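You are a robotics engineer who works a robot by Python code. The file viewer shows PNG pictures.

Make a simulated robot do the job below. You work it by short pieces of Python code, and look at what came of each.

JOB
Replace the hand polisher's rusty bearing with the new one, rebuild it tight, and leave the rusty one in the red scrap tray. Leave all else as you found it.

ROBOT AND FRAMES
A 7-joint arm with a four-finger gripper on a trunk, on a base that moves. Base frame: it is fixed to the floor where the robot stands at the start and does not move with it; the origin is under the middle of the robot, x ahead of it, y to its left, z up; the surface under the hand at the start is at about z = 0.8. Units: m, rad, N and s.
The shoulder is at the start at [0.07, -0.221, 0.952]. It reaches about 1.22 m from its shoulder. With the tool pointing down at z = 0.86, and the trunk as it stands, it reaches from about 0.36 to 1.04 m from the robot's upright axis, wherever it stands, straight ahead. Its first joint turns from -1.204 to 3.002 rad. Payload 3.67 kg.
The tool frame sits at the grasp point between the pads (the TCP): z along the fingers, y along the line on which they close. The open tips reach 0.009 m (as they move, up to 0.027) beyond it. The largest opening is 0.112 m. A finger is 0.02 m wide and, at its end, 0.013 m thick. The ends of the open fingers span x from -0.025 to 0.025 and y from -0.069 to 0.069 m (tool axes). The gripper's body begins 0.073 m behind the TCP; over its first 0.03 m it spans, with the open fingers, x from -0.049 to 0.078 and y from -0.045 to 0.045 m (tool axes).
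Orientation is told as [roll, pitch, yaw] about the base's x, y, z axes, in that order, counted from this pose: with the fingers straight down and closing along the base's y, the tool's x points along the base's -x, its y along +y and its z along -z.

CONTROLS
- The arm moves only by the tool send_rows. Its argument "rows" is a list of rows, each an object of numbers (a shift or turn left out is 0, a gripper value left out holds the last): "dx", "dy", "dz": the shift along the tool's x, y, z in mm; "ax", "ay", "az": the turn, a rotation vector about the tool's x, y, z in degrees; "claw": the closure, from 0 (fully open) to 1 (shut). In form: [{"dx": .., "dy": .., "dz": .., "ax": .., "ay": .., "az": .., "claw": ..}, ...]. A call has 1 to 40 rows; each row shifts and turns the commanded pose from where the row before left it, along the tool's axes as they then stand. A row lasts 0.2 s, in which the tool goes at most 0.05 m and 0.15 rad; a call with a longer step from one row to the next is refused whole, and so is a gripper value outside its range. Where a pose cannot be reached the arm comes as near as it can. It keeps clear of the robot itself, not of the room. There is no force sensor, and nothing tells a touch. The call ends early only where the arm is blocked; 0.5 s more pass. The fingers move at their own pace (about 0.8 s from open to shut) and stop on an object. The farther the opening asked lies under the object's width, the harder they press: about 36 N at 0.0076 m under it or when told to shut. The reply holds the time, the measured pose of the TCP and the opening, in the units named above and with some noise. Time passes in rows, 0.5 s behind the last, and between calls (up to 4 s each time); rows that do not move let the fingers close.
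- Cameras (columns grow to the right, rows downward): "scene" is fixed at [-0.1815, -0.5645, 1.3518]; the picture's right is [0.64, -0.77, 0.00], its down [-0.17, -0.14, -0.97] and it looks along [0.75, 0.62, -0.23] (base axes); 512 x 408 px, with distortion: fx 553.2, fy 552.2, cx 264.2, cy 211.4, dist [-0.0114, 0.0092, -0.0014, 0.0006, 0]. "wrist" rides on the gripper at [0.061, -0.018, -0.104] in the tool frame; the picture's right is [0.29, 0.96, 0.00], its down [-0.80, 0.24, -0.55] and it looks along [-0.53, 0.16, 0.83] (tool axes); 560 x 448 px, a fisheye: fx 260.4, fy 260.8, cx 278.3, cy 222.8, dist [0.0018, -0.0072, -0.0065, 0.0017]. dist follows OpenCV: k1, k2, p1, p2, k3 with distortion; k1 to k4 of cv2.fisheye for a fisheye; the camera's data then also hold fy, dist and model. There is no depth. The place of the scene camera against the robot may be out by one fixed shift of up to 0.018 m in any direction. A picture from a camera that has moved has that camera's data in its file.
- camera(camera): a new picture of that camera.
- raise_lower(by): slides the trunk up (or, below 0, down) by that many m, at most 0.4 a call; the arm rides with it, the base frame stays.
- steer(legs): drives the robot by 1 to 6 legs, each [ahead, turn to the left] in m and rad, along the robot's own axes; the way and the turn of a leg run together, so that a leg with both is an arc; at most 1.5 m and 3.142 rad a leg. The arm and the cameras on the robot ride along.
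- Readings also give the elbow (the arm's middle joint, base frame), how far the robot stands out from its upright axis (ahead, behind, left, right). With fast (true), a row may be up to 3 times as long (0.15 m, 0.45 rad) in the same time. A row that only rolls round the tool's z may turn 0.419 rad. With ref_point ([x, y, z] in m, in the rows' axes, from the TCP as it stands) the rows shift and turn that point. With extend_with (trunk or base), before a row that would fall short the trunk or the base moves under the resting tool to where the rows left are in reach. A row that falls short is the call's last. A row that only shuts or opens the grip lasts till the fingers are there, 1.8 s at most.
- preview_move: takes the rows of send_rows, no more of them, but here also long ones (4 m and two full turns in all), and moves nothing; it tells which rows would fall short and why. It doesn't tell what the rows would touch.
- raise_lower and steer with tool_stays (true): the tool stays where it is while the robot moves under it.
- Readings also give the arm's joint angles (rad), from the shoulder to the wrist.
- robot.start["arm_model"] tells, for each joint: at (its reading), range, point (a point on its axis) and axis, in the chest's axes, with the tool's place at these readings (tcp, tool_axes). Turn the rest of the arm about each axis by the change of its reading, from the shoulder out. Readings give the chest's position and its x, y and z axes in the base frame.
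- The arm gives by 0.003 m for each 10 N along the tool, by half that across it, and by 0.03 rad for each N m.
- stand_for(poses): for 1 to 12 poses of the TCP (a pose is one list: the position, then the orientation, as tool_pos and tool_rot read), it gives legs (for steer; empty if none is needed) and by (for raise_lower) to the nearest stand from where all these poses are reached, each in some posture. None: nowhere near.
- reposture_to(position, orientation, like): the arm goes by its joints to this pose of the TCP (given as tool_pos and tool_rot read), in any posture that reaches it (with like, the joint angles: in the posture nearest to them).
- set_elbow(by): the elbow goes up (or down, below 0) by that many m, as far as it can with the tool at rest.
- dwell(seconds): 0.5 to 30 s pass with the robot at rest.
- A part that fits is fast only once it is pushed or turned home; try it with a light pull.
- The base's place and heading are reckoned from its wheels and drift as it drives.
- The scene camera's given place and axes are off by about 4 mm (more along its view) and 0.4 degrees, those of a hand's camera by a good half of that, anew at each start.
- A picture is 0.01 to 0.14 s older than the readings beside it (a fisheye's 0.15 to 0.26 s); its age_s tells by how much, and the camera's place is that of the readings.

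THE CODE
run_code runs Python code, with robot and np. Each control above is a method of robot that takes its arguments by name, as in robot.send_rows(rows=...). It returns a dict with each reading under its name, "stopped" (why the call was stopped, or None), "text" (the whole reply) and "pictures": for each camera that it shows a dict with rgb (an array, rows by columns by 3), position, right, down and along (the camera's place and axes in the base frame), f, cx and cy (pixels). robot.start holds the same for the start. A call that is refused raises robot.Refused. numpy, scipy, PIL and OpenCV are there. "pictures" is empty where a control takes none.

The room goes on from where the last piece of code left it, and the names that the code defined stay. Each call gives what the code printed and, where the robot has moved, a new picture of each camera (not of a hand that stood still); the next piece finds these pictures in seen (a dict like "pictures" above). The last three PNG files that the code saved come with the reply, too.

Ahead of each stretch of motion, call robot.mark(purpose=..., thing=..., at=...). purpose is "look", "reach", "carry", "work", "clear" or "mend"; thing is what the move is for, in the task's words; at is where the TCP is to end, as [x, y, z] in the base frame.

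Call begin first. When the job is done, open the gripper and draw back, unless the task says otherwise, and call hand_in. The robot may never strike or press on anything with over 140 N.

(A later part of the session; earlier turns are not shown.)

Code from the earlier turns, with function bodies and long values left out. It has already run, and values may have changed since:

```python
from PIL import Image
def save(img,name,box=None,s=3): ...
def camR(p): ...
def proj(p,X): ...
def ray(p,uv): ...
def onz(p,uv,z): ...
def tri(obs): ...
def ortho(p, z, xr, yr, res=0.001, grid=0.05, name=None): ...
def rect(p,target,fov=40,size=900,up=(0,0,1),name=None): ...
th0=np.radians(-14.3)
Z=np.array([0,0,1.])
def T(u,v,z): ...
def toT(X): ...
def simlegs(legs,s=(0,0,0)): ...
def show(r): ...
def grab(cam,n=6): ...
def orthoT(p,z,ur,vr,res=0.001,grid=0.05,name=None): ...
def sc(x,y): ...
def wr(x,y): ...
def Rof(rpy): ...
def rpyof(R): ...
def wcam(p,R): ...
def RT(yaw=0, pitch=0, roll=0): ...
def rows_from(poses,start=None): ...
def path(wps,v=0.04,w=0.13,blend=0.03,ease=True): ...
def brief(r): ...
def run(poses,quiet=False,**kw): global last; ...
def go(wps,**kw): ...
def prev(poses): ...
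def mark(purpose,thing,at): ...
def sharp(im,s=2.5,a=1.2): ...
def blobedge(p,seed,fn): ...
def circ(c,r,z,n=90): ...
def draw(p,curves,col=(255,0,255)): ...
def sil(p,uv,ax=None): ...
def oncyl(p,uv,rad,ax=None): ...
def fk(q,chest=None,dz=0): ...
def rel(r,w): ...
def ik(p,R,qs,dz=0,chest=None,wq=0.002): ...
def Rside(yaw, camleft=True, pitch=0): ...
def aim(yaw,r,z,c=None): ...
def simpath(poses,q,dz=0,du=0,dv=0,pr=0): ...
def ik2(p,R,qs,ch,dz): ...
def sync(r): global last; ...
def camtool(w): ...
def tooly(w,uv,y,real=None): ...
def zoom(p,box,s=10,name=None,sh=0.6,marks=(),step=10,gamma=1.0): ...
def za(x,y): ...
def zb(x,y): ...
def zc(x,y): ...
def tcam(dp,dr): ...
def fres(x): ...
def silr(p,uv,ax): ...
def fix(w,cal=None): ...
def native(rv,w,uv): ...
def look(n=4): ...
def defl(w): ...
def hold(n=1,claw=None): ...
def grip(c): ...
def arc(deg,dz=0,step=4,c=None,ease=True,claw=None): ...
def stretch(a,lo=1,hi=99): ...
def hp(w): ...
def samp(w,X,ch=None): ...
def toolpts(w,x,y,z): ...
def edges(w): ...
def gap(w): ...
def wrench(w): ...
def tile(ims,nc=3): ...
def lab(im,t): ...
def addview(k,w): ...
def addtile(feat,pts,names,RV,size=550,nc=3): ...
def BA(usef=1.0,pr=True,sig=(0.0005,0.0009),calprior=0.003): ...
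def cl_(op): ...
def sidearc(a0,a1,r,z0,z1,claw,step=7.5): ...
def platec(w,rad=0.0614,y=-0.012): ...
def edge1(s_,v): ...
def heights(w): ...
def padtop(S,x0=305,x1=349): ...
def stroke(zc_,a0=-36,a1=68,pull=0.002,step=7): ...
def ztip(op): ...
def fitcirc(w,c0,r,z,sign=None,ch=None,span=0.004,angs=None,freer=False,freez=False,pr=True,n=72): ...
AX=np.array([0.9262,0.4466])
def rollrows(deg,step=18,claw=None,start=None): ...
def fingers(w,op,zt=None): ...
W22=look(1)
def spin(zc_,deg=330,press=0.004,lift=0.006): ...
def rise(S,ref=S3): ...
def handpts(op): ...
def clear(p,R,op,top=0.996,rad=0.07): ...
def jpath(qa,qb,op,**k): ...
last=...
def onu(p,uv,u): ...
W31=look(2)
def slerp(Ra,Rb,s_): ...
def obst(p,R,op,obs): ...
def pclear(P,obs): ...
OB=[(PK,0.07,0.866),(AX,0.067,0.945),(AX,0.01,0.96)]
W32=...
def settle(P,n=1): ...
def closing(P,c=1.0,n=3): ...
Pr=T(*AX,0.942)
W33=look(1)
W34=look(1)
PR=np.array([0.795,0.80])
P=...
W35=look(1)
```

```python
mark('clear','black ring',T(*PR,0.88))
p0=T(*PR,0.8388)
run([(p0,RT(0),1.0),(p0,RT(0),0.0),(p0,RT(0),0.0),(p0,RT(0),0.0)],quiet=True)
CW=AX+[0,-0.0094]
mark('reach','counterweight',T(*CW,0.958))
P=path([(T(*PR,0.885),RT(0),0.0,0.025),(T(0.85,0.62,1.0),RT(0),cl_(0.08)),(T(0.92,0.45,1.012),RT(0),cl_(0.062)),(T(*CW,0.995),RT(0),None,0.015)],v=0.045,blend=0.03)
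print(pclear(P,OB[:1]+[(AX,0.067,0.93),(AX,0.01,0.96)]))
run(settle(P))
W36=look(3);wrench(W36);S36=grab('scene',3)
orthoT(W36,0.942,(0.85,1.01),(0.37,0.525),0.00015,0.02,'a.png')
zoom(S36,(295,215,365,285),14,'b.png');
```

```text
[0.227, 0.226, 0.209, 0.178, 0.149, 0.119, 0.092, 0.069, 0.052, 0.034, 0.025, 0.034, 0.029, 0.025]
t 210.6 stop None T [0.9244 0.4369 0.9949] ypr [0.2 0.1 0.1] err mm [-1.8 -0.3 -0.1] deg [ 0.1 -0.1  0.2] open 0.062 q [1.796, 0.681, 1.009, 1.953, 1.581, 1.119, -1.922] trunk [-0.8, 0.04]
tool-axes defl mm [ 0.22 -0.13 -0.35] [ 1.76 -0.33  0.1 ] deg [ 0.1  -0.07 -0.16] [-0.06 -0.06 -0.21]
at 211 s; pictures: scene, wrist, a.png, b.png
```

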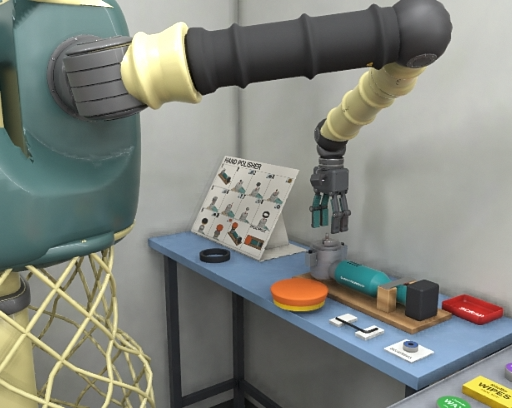

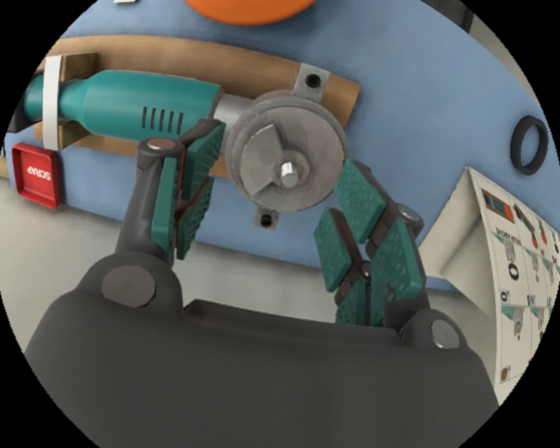

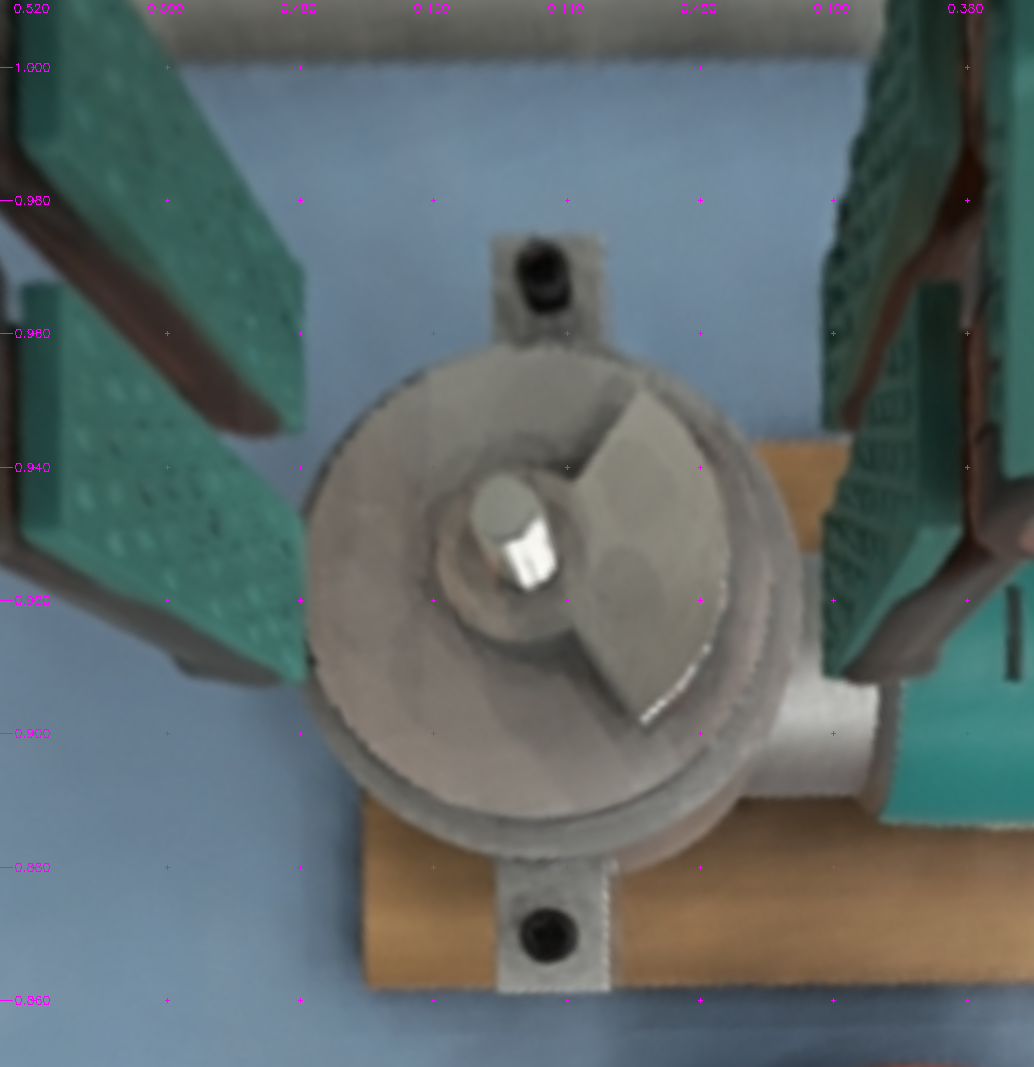

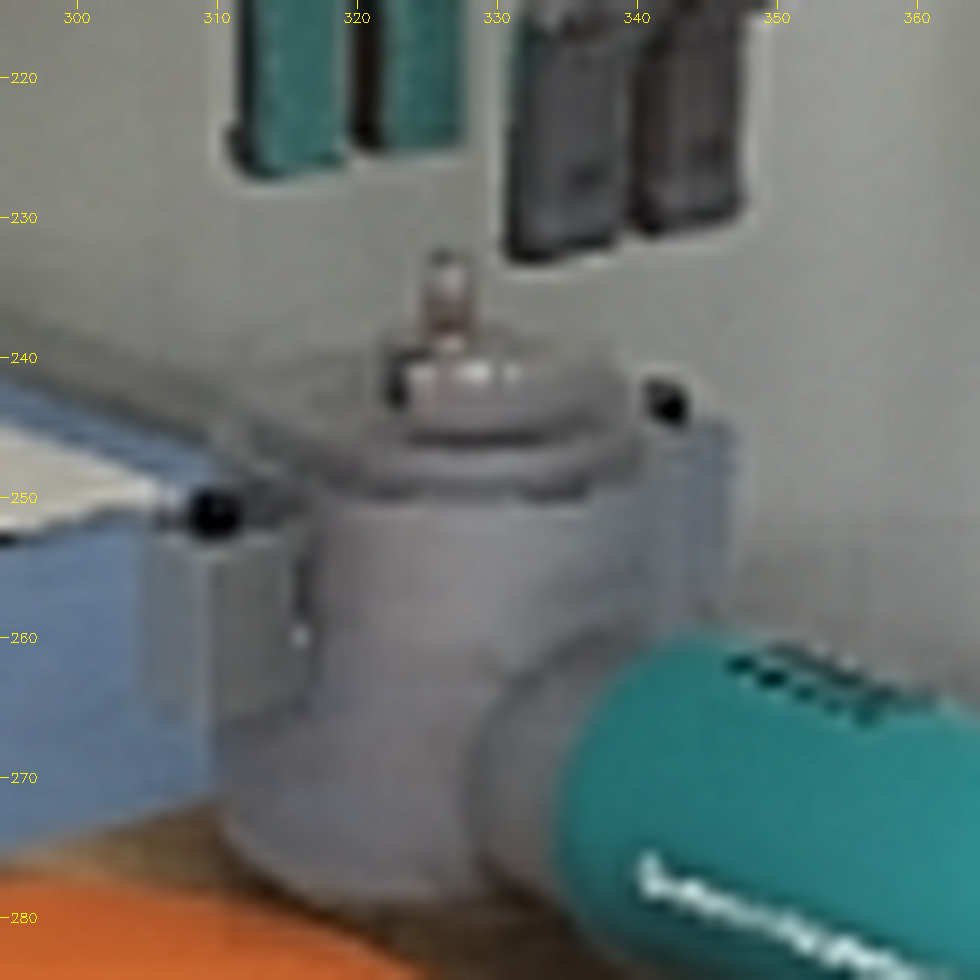

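```python
Pw=T(0.9264,0.4371,0.9585)
run(closing(path([(Pw,RT(0))],v=0.015)))
W37=look(1);wrench(W37)
mark('work','counterweight',Pw+[0,0,0.04])
go([(Pw+[0,0,0.007],RT(0))],v=0.003)
W38=look(1);wrench(W38)
Image.fromarray(np.hstack([zoom(W37,(180,50,380,290),4),zoom(W38,(180,50,380,290),4)])).save('a.png')
```

```text
t 213.1 stop None T [0.9258 0.4364 0.9574] ypr [ 0.2 -0.1  0.1] err mm [-0.6 -0.7 -1.1] deg [0.1 0.1 0.2] open 0.0413 q [1.752, 0.663, 0.983, 1.929, 1.541, 1.077, -1.911] trunk [-0.8, 0.04]
tool-axes defl mm [ 0.08 -0.22  1.03] [ 0.6  -0.71  1.1 ] deg [ 0.14 -0.01 -0.03] [-0.06  0.06 -0.21]
t 214.2 stop None T [0.9258 0.4375 0.9652] ypr [ 0.1 -0.  -0.1] err mm [-0.6  0.4 -0.3] deg [-0.1 -0.   0.1] open 0.0413 q [1.763, 0.663, 0.986, 1.932, 1.552, 1.086, -1.911] trunk [-0.8, 0.04]
tool-axes defl mm [-0.02  0.05  1.57] [0.58 0.43 0.3 ] deg [ 0.32  0.07 -0.24] [ 0.06 -0.   -0.09]
at 214 s; pictures: scene, wrist, a.png
```

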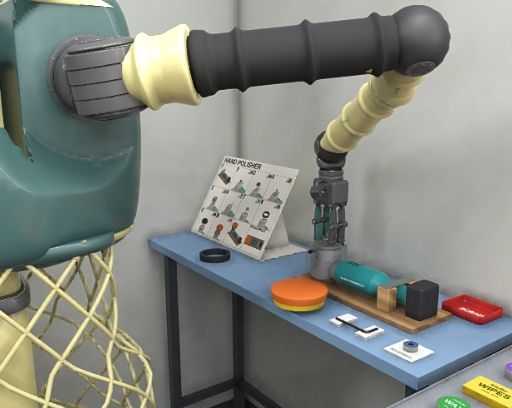

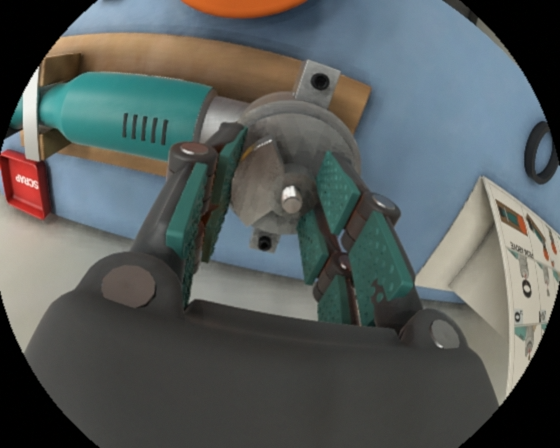

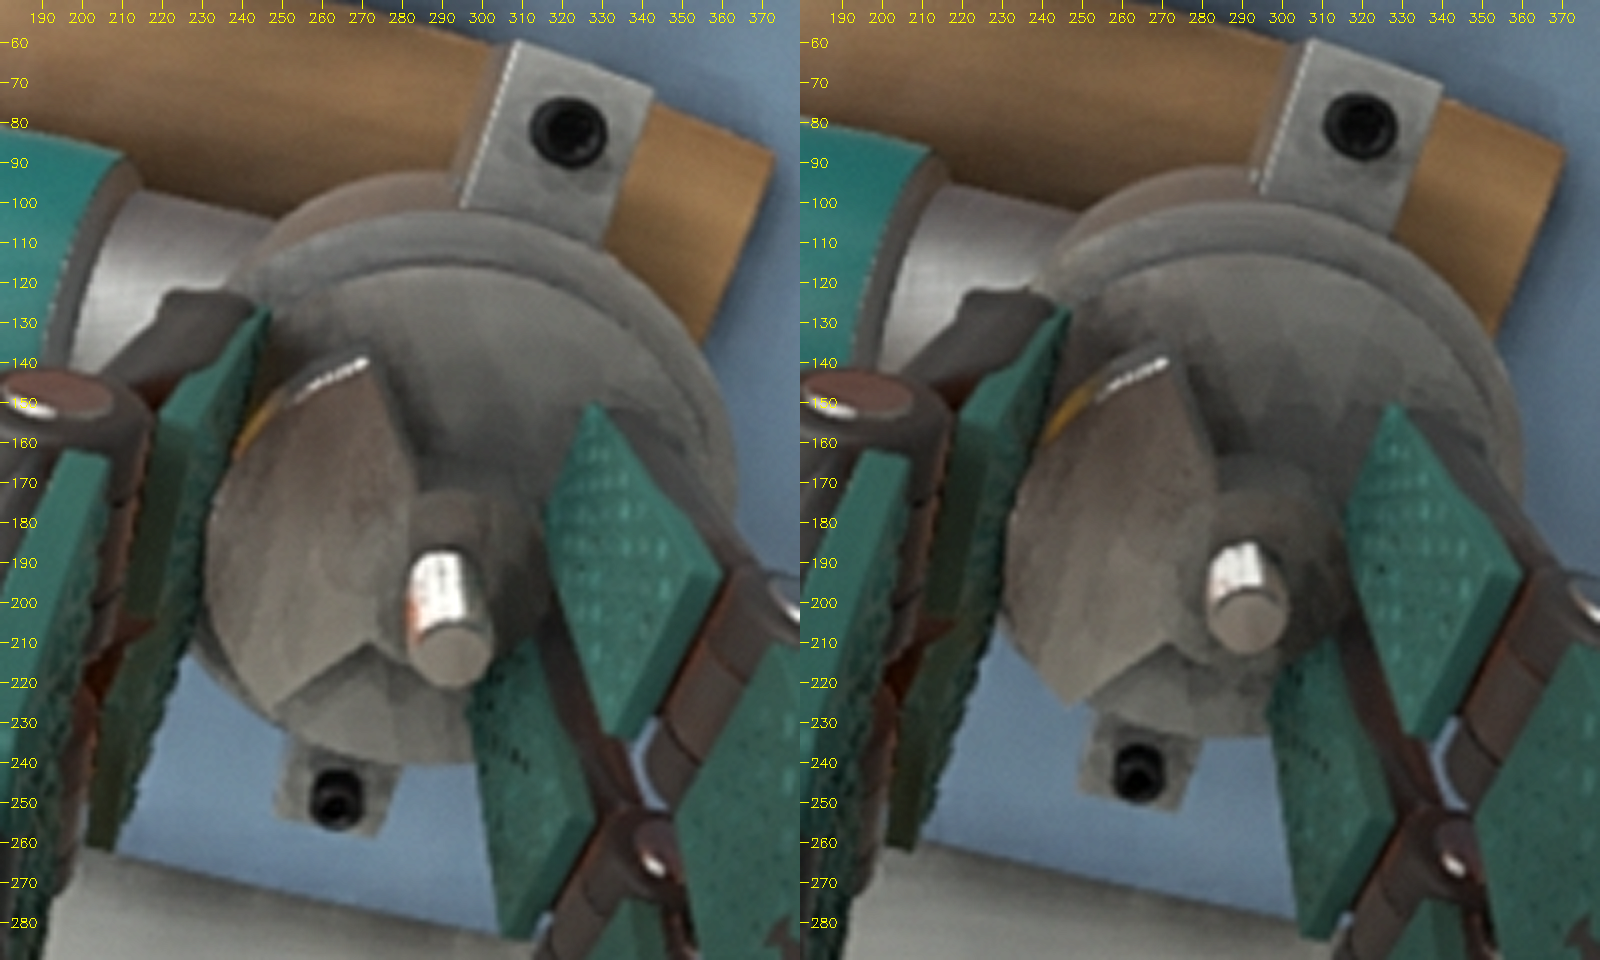

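```python
PW=np.array([0.79,0.685])
mark('carry','counterweight',T(*PW,0.85))
run(settle(path([(Pw+[0,0,0.046],RT(0))],v=0.012)))
W39=look(3);wrench(W39);S39=grab('scene',3)
P=path([(T(0.83,0.62,0.985),RT(0)),(T(*PW,0.89),RT(0)),(T(*PW,0.857),RT(0),None,0.015),(T(*PW,0.8495),RT(0),None,0.004)],v=0.045,blend=0.03)
run(settle(P))
W40=look(1);wrench(W40)
Image.fromarray(np.hstack([zoom(W39,(180,50,380,290),4),zoom(W40,(180,50,380,290),4)])).save('a.png')
zoom(S39,(295,205,365,275),12,'b.png');
```

```text
t 215.7 stop None T [0.9265 0.4361 1.0044] ypr [0.1 0.1 0. ] err mm [ 0.1 -1.  -0.1] deg [ 0.  -0.1  0.1] open 0.0413 q [1.796, 0.686, 1.021, 1.951, 1.587, 1.133, -1.927] trunk [-0.8, 0.04]
tool-axes defl mm [-0.54 -1.51  0.89] [-0.1  -1.04  0.1 ] deg [ 0.15  0.04 -0.13] [-0.   -0.06 -0.09]
t 218.6 stop None T [0.7899 0.6862 0.8503] ypr [0.1 0.1 0. ] err mm [-0.1  1.2  0.8] deg [ 0.  -0.1  0.1] open 0.0413 q [1.55, 0.19, 0.995, 1.899, 1.339, 1.033, -1.36] trunk [-0.8, 0.04]
tool-axes defl mm [-1.28  1.29 -0.9 ] [ 0.11  1.16 -0.8 ] deg [ 0.08 -0.03 -0.17] [-0.   -0.06 -0.09]
at 219 s; pictures: scene, wrist, a.png, b.png
```

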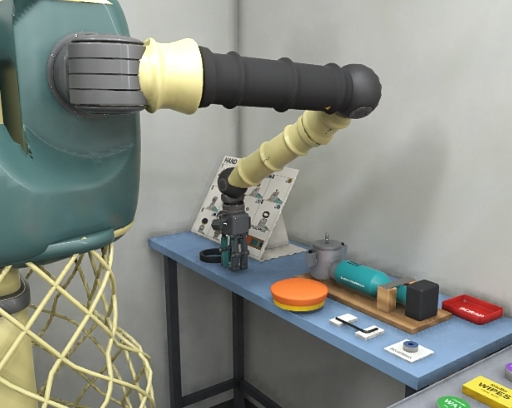

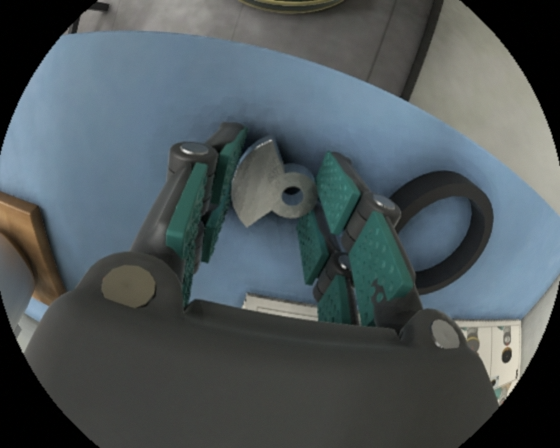

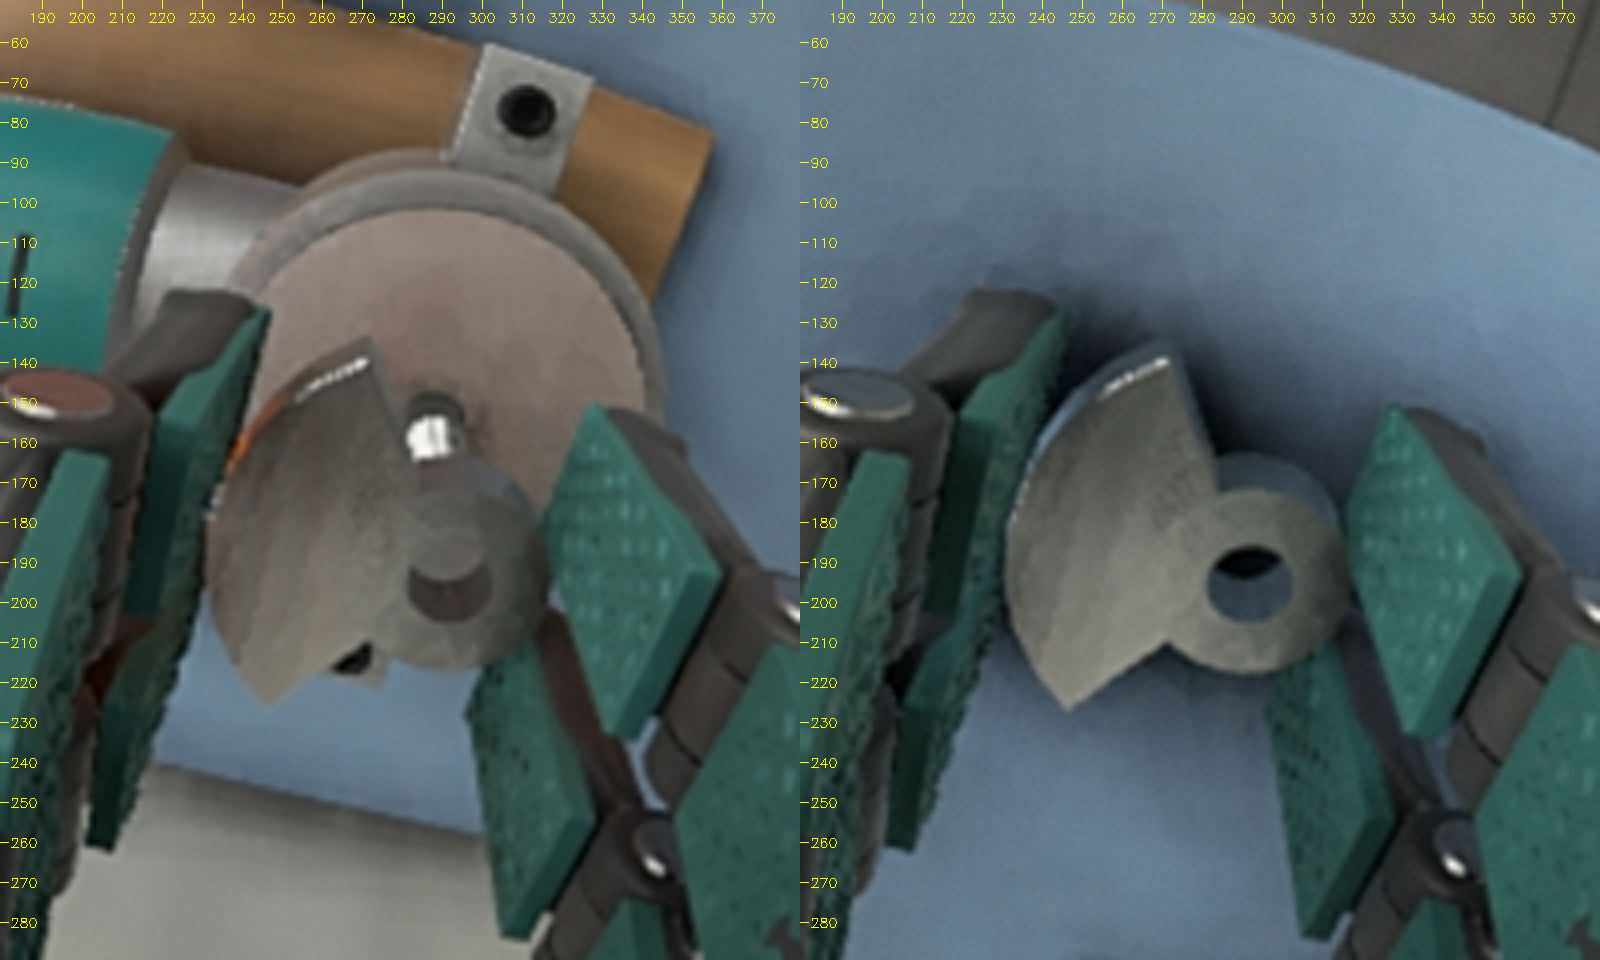

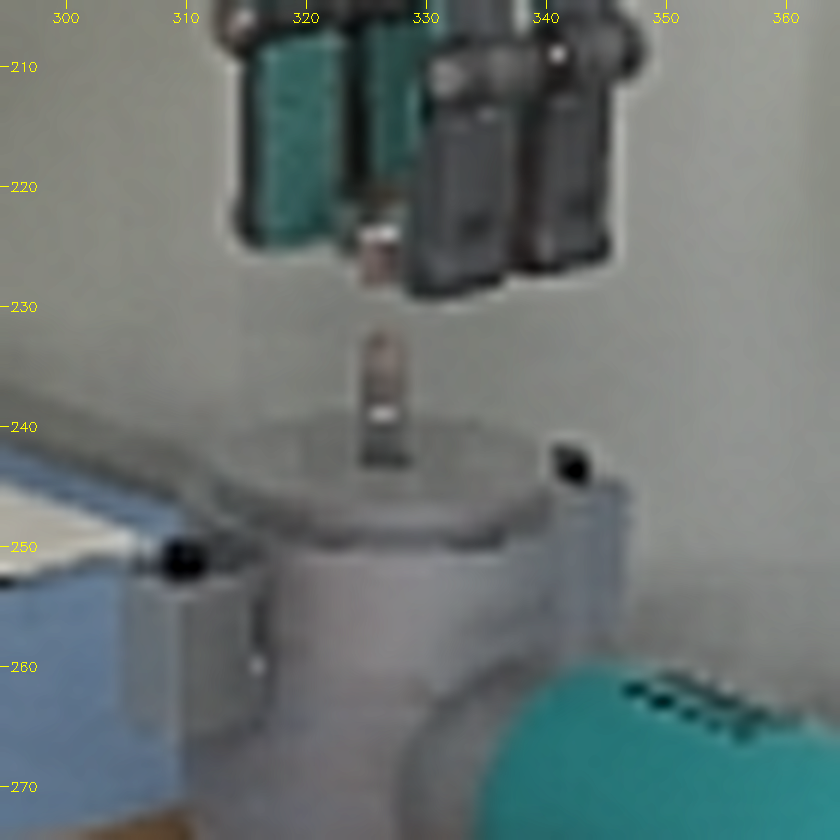

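```python
mark('clear','counterweight',T(*PW,0.89))
p0=T(*PW,0.850);c1=cl_(0.058)
run([(p0,RT(0),1.0),(p0,RT(0),c1),(p0,RT(0),c1),(p0,RT(0),c1)],quiet=True)
def Rkey(tilt,yaw=90):
    # fingers lean toward 'yaw' (table frame), camera on that side
    a=th0+np.radians(yaw);h=np.array([np.cos(a),np.sin(a),0]);t=np.radians(tilt)
    z=h*np.sin(t)-Z*np.cos(t);x=h*np.cos(t)+Z*np.sin(t);return np.stack([x,np.cross(z,x),z],1)
mark('reach','hex key',T(0.785,0.19,0.845))
P=path([(T(*PW,0.89),RT(0),c1,0.025),(T(0.785,0.55,0.945),RT(-25)),(T(0.785,0.27,0.945),Rkey(15,100)),(T(0.785,0.175,0.905),Rkey(30),cl_(0.04))],v=0.045,blend=0.03)
print(pclear(P,OB[:1]+[(AX,0.067,0.93),(AX,0.01,0.96)]));r=prev(P);Q,e=simpath(P,np.array(last['joint angles']),pr=4)
if 'every row' in r['text']:
    run(settle(P))
    W41=look(4);wrench(W41)
    orthoT(W41,0.83,(0.73,0.87),(0.09,0.29),0.00014,0.02,'a.png')
```

```text
[0.145, 0.146, 0.125, 0.102, 0.089, 0.076, 0.056, 0.039, 0.028, 0.033, 0.049, 0.048, 0.054, 0.058, 0.062, 0.081, 0.094]
every row is in reach
0 [ 1.57  0.2   1.    1.91  1.35  1.04 -1.36] 0.0 elb [0.84 0.28 1.33] wr [0.79 0.69 1.08]
4 [ 1.67  0.43  1.01  2.12  1.37  1.08 -1.09] 0.0 elb [0.81 0.16 1.39] wr [0.79 0.58 1.15]
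8 [ 1.7   0.79  0.97  2.22  1.4   1.02 -0.91] 0.0 elb [ 0.71 -0.    1.39] wr [0.8  0.42 1.17]
12 [ 1.73  1.15  0.93  2.2   1.5   0.96 -0.86] 0.0 elb [ 0.57 -0.11  1.37] wr [0.8  0.25 1.16]
16 [ 1.64  1.41  0.94  2.01  1.9   0.8  -1.27] 0.0 elb [ 0.44 -0.16  1.34] wr [0.78 0.06 1.1 ]
t 223.6 stop None T [0.7865 0.1746 0.9056] ypr [-90.  -30.2   0.2] err mm [ 1.5 -0.4  0.6] deg [ 0.2 -0.2 -0.1] open 0.0402 q [1.686, 1.419, 0.899, 2.016, 1.902, 0.808, -1.265] trunk [-0.8, 0.04]
tool-axes defl mm [ 0.09  0.92 -0.39] [-0.08  1.45 -0.74] deg [-0.04  0.1  -0.17] [-0.22  0.19 -0.02]
at 224 s; pictures: scene, wrist, a.png
```

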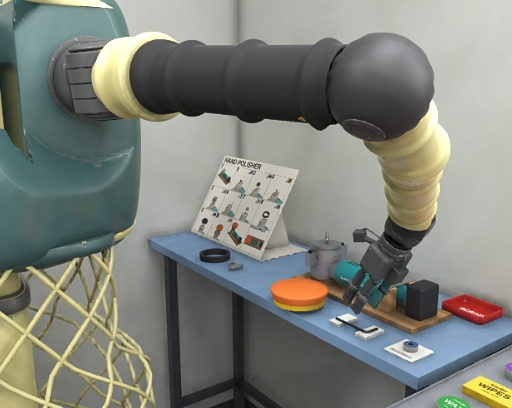

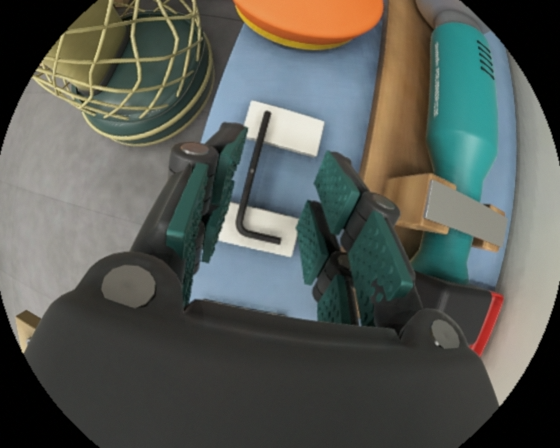

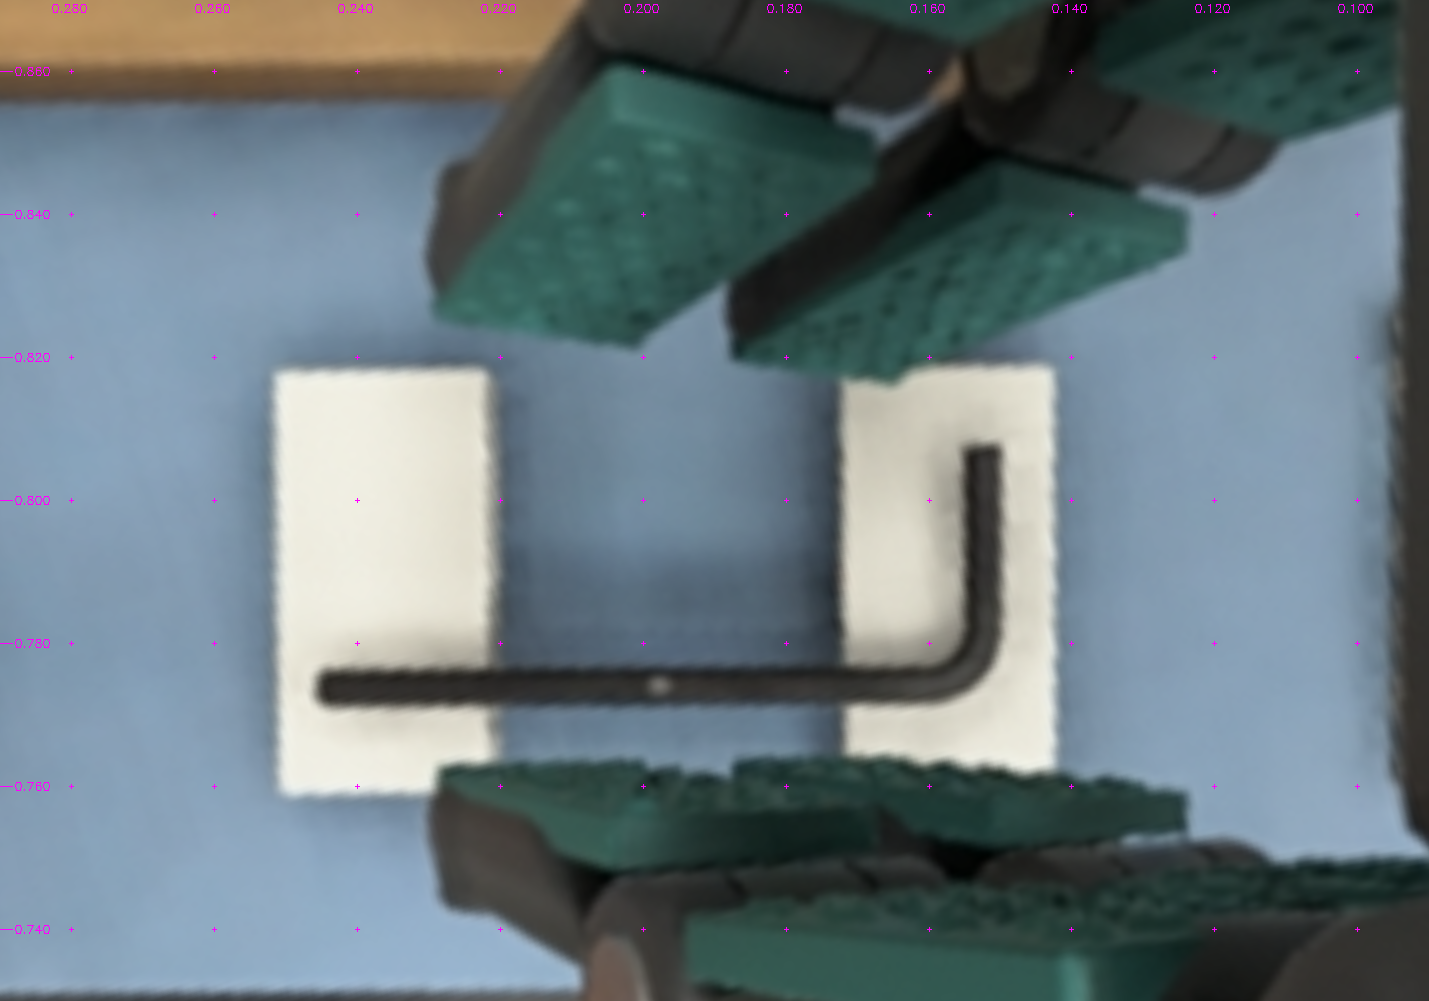

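```python
def gam(im,g=0.5): return (255*(im/255.)**g).astype(np.uint8)
a=gam(orthoT(W41,0.832,(0.762,0.786),(0.226,0.25),0.00005,0),0.55)
b=gam(orthoT(W41,0.832,(0.79,0.814),(0.141,0.165),0.00005,0),0.55)
ims=[a[:480,:480],b[:480,:480]]
for w,c in[(W33,(0.8692,0.4465)),(W37,(0.8692,0.4465)),(W37,(0.9832,0.4467)),(W36,(0.9832,0.4467))]:
    ims.append(gam(sharp(orthoT(w,0.921,(c[0]-0.012,c[0]+0.012),(c[1]-0.012,c[1]+0.012),0.00005,0),8,0.8),0.45)[:480,:480])
Image.fromarray(tile(ims)).save('a.png')
RV={};ims=[];views={'W41':W41,'W31':W31,'W22':W22};names=list(views);LG=T(0.788,0.236,0.828)
for k,w in views.items():
    d=np.linalg.norm(LG-w['position']);RV[k]=rect(w,LG,np.degrees(2*np.arctan(0.05/d)),550)
    ims.append(lab(gam(sharp(RV[k]['rgb'],5,0.8),0.9),k))
Image.fromarray(tile(ims)).save('b.png')
```

```text
at 224 s; pictures: a.png, b.png
```

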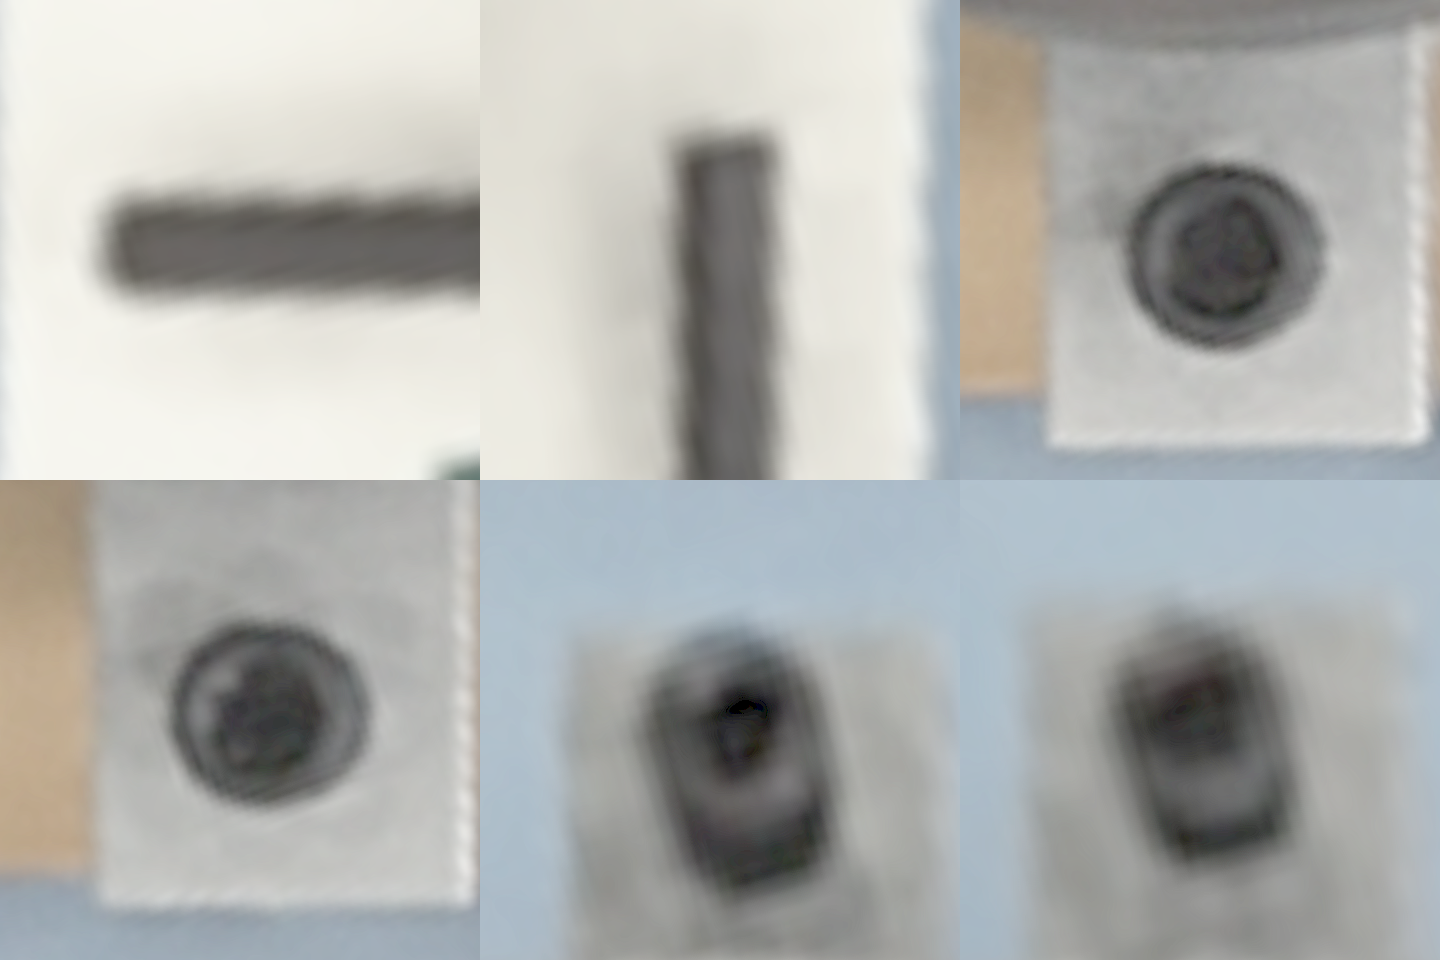

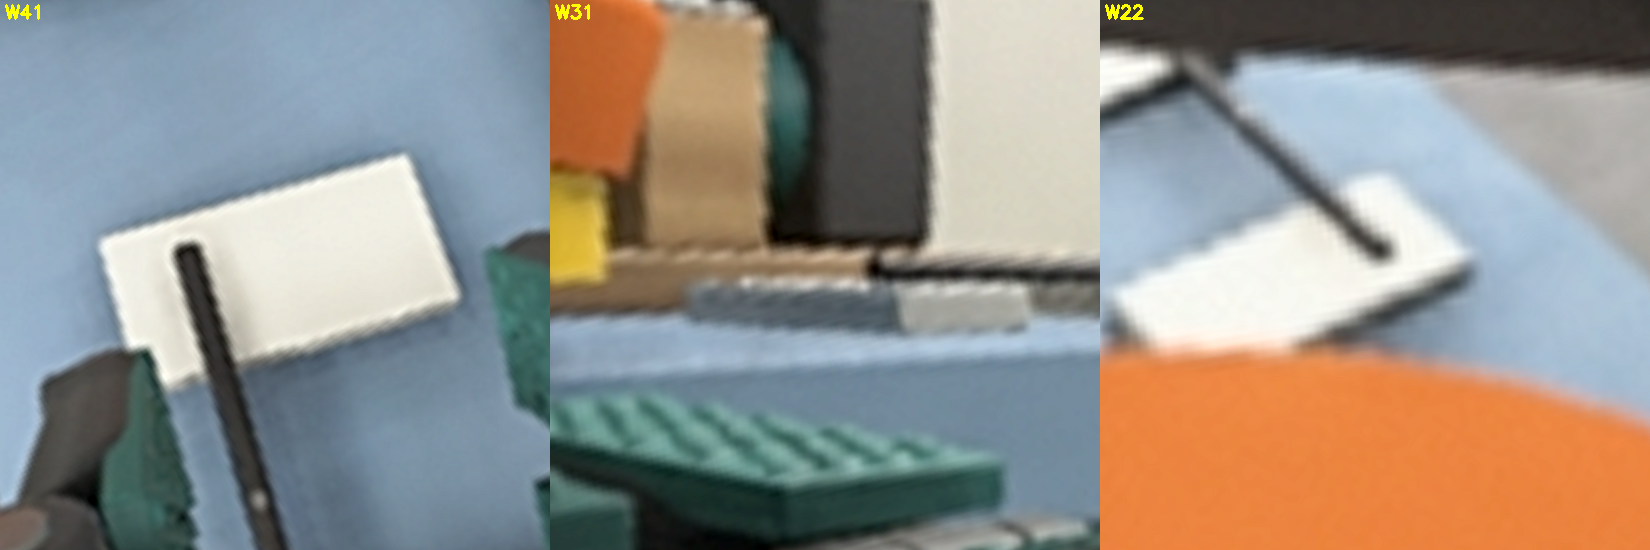

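```python
def hexphase(w,c0,z=0.921,pr=True):
    f=fitcirc(w,c0,0.005,z,sign=1,span=0.0022,n=36,pr=False,freer=True);c=f['c']
    an=np.linspace(0,2*np.pi,72,endpoint=False);tot=0
    for r_ in np.linspace(0.0022,0.0032,6):
        g=samp(w,np.array([T(c[0]+r_*np.cos(a),c[1]+r_*np.sin(a),z) for a in an])).mean(1);tot=tot+(-(g-g.mean())*np.exp(6j*an)).mean()
    if pr: print(np.round(c,4),round(f['r'],4),'vertex at',round(np.degrees(np.angle(tot))/6,1),'amp',round(abs(tot)/6,2))
    return c,tot
tt=0
for w in(W32,W33,W34,W36,W37,W38,W39): tt+=hexphase(w,(0.869,0.446))[1]
print(np.degrees(np.angle(tt))/6)
print(toT(tri([(W41,native(RV['W41'],W41,(188,245))),(W31,native(RV['W31'],W31,(874-550,269)))])[0]))
print(toT(tri([(W41,native(RV['W41'],W41,(100,242))),(W31,native(RV['W31'],W31,(899-550,288)))])[0]))
```

```text
[0.8688 0.4446] 0.0048 vertex at 24.4 amp 0.25
[0.8684 0.4453] 0.0049 vertex at 16.4 amp 0.23
[0.8698 0.4449] 0.0049 vertex at -28.4 amp 0.28
[0.8698 0.4457] 0.0048 vertex at 21.7 amp 0.09
[0.8695 0.4451] 0.0049 vertex at 15.2 amp 0.43
[0.8691 0.4448] 0.0049 vertex at -17.2 amp 0.37
[0.8688 0.4439] 0.0048 vertex at 23.5 amp 0.33
24.034751669070356
[0.7721 0.2423 0.8302]
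[0.7571 0.2492 0.8269]
at 224 s; pictures: none, as the robot has not moved
```

```python
Rk=Rkey(40);corner=np.array([-0.025,0,0.0255])
Pk=T(0.7736,0.183,0.8237)-Rk@corner;print(toT(Pk))
mark('reach','hex key',Pk)
P=path([(Pk+[0,0,0.022],Rk,cl_(0.016)),(Pk+[0,0,0.0],Rk,cl_(0.016),0.008)],v=0.02,blend=0.01)
run(settle(P))
W42=look(3);wrench(W42)
zoom(W42,(190,40,370,260),5,'a.png',marks=[proj(W42,T(0.7738,v_,0.831)) for v_ in(0.2455,0.22,0.2)]+fingers(W42,last['opening']));
```

```text
[0.7736 0.1858 0.8593]
t 225.5 stop None T [0.7734 0.1858 0.8603] ypr [-90.  -40.   -0.3] err mm [-0.2  0.   1. ] deg [0.  0.3 0.2] open 0.016 q [1.552, 1.381, 0.897, 1.932, 2.211, 0.696, -1.585] trunk [-0.8, 0.04]
tool-axes defl mm [ 1.04 -0.23  0.32] [ 0.65 -0.22 -0.75] deg [ 0.36  0.17 -0.04] [0.32 0.05 0.03]
at 225 s; pictures: scene, wrist, a.png
```

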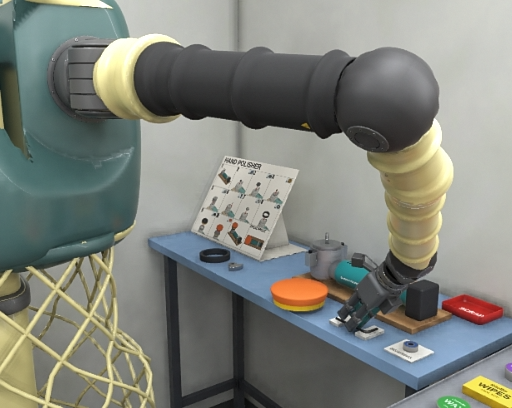

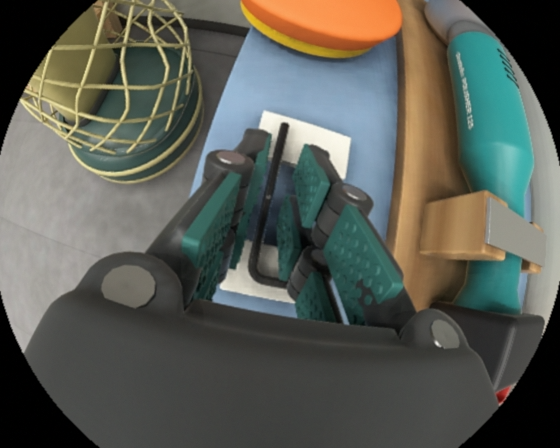

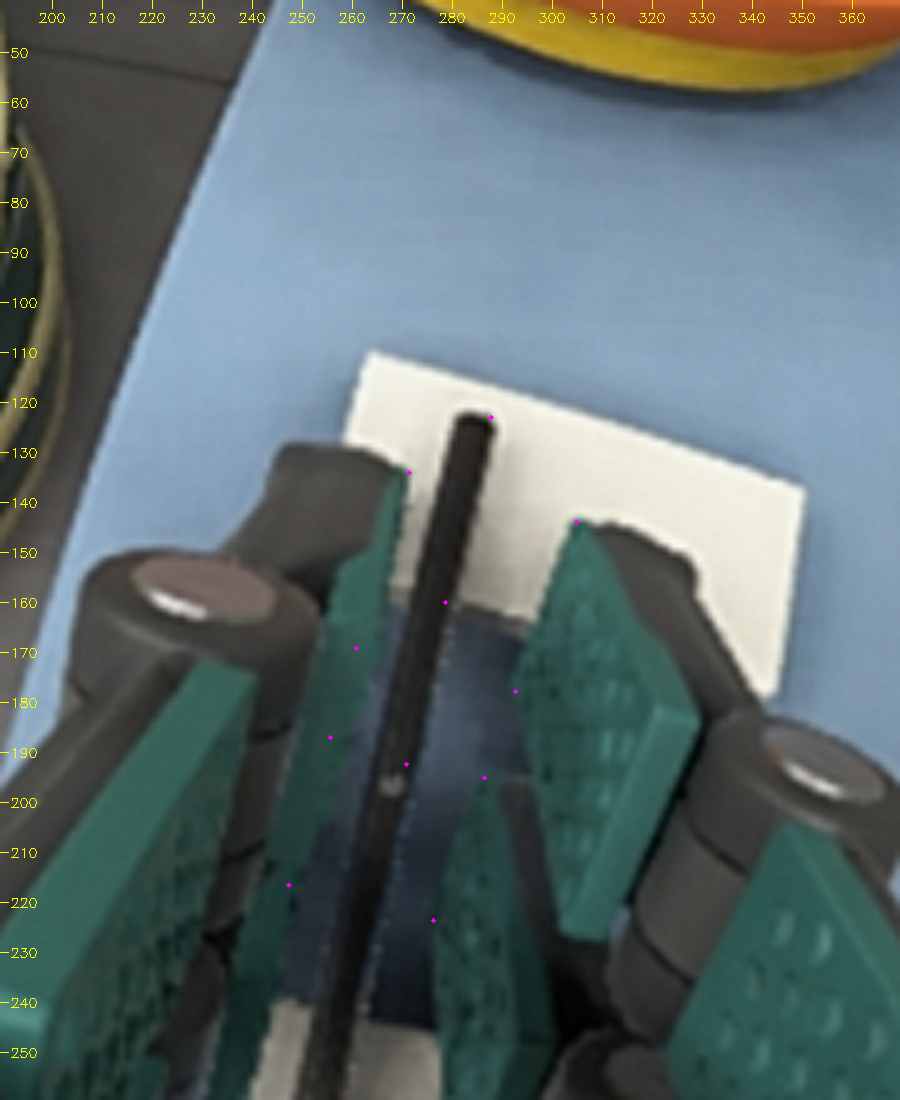

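```python
def rayT(w,uv): return w['tR'].T@(w['position']-w['tp']),w['tR'].T@ray(w,uv)
o,d=rayT(W42,(284.5,123));X=onz(W42,(284.5,123),0.831);print('tip tool',W42['tR'].T@(X-W42['tp']))
X=onz(W42,(263.3,220),0.831);print('grip tool',W42['tR'].T@(X-W42['tp']))
run([(Pk,Rk,1.0)]*4)
W43=look(2);wrench(W43)
mark('carry','hex key',T(0.86,0.42,0.98))
run(settle(path([(Pk+[0,0,0.05],Rk)],v=0.02)))
W44=look(3);wrench(W44)
Image.fromarray(np.hstack([zoom(W43,(220,90,360,300),5),zoom(W44,(220,90,360,300),5)])).save('a.png')
```

```text
tip tool [ 0.0258 -0.001   0.0594]
grip tool [-0.0208  0.0001  0.02  ]
t 226.6 stop None T [0.7736 0.1866 0.8597] ypr [-90.  -39.9   0.1] err mm [-0.   0.8  0.4] deg [-0.1 -0.  -0. ] open 0.0066 q [1.553, 1.382, 0.897, 1.936, 2.204, 0.693, -1.585] trunk [-0.8, 0.04]
tool-axes defl mm [-0.2  -2.02 -0.31] [ 0.86 -0.01  0.21] deg [ 0.21 -0.02 -0.1 ] [-0.04 -0.06 -0.02]
t 228.0 stop None T [0.7731 0.1864 0.9089] ypr [-90.  -39.9  -0.1] err mm [-0.5  0.7 -0.4] deg [-0.1  0.   0.1] open 0.0066 q [1.639, 1.443, 0.915, 1.995, 2.152, 0.777, -1.492] trunk [-0.8, 0.04]
tool-axes defl mm [ 0.23 -0.5  -0.66] [ 0.26 -0.49  0.74] deg [ 0.23  0.09 -0.19] [ 0.07 -0.06 -0.02]
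at 228 s; pictures: scene, wrist, a.png
```

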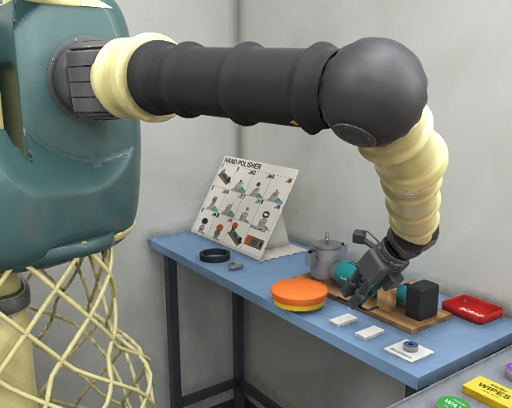

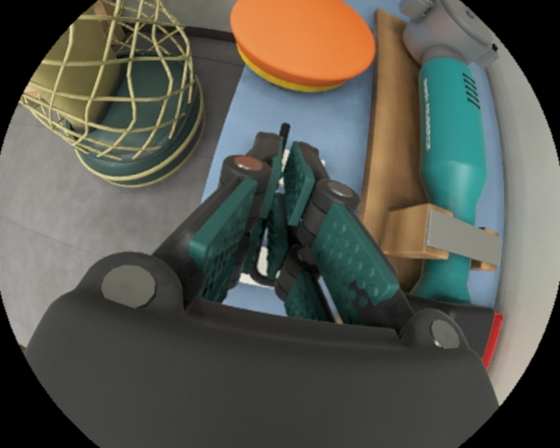

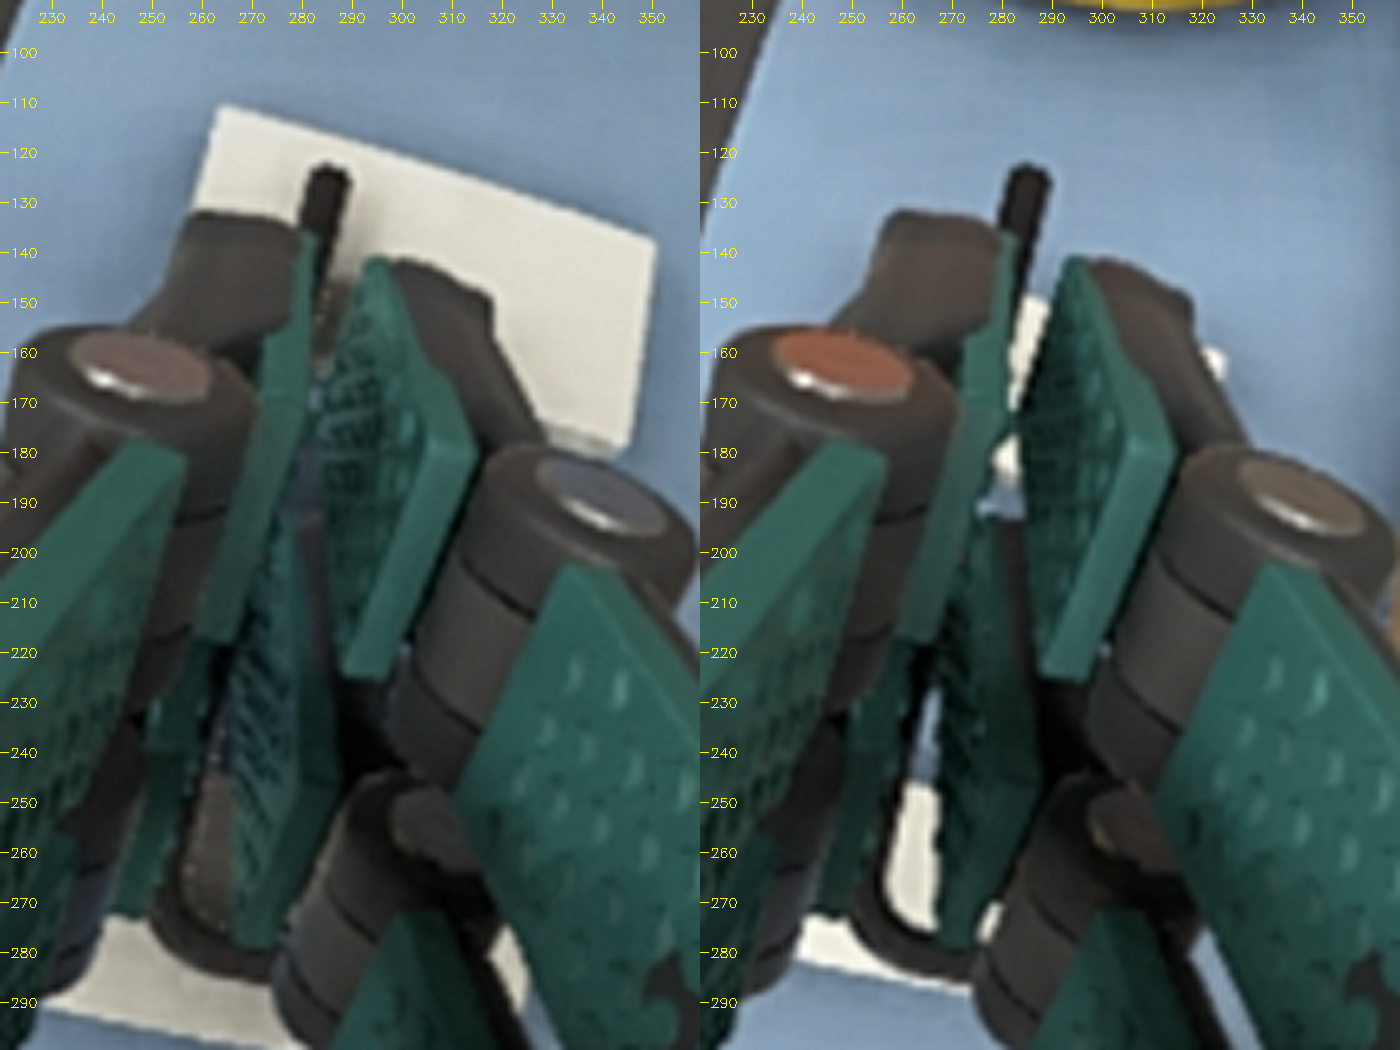

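```python
TIP=np.array([0.0254,-0.0005,0.0594])
SF=np.array([0.8692,0.4455]);SR=np.array([0.9832,0.4462]);ZH=0.921
def keypose(c,z,psi,tip=None,pitch=50):
    R=RT(psi,pitch);return T(c[0],c[1],z)-R@(TIP if tip is None else tip),R
p1,R1=keypose(SF,ZH+0.045,15);p2,R2=keypose(SF,ZH+0.008,15)
P=path([(T(0.80,0.27,0.985),slerp(Rk,R1,0.45)),(p1,R1),(p2,R2,None,0.015)],v=0.04,blend=0.02)
print(pclear(P,OB[:1]+[(AX,0.067,0.93),(AX,0.01,0.96)]));print([round(float((p+R@TIP)[2]),3) for p,R,c in P]);r=prev(P);Q,e=simpath(P,np.array(last['joint angles']),pr=4)
if 'every row' in r['text']:
    mark('carry','hex key',p2)
    run(settle(P,2))
    W45=look(4);wrench(W45)
    zoom(W45,(245,85,325,160),14,'a.png',marks=[proj(W45,T(*SF,ZH)),proj(W45,W45['tp']+W45['tR']@TIP)],gamma=0.6)
```

```text
[0.086, 0.082, 0.08, 0.079, 0.08, 0.082, 0.085, 0.089, 0.092, 0.094, 0.096, 0.088, 0.08, 0.072, 0.066, 0.062, 0.06, 0.056, 0.046, 0.032, 0.026]
[0.883, 0.889, 0.895, 0.901, 0.907, 0.914, 0.921, 0.926, 0.931, 0.933, 0.936, 0.939, 0.942, 0.946, 0.95, 0.955, 0.96, 0.961, 0.951, 0.936, 0.929]
every row is in reach
0 [ 1.65  1.44  0.92  2.01  2.09  0.77 -1.48] 0.0 elb [ 0.42 -0.16  1.33] wr [0.77 0.05 1.09]
4 [ 1.74  1.41  0.93  2.19  1.6   0.79 -1.38] 0.0 elb [ 0.44 -0.16  1.35] wr [0.76 0.14 1.15]
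8 [ 1.77  1.32  0.95  2.34  1.14  0.85 -1.31] 0.0 elb [ 0.48 -0.15  1.36] wr [0.74 0.22 1.19]
12 [ 1.72  1.15  0.96  2.44  0.66  0.98 -1.25] 0.0 elb [ 0.57 -0.11  1.36] wr [0.71 0.31 1.19]
16 [ 1.67  0.96  0.96  2.46  0.29  1.13 -1.36] 0.0036 elb [ 0.65 -0.06  1.36] wr [0.69 0.38 1.17]
20 [ 1.59  0.9   0.93  2.43  0.12  1.17 -1.37] 0.0 elb [ 0.67 -0.04  1.33] wr [0.68 0.39 1.13]
t 232.7 stop None T [0.8413 0.4371 0.9869] ypr [14.5 50.   0.3] err mm [ 0.4 -1.3  0.3] deg [ 0.2  0.  -0.3] open 0.0066 q [1.599, 0.895, 0.916, 2.429, 0.119, 1.166, -1.358] trunk [-0.8, 0.04]
tool-axes defl mm [-0.38 -1.89  0.37] [-0.24 -1.35 -0.12] deg [ 0.11 -0.03  0.08] [ 0.07 -0.02  0.3 ]
at 233 s; pictures: scene, wrist, a.png
```

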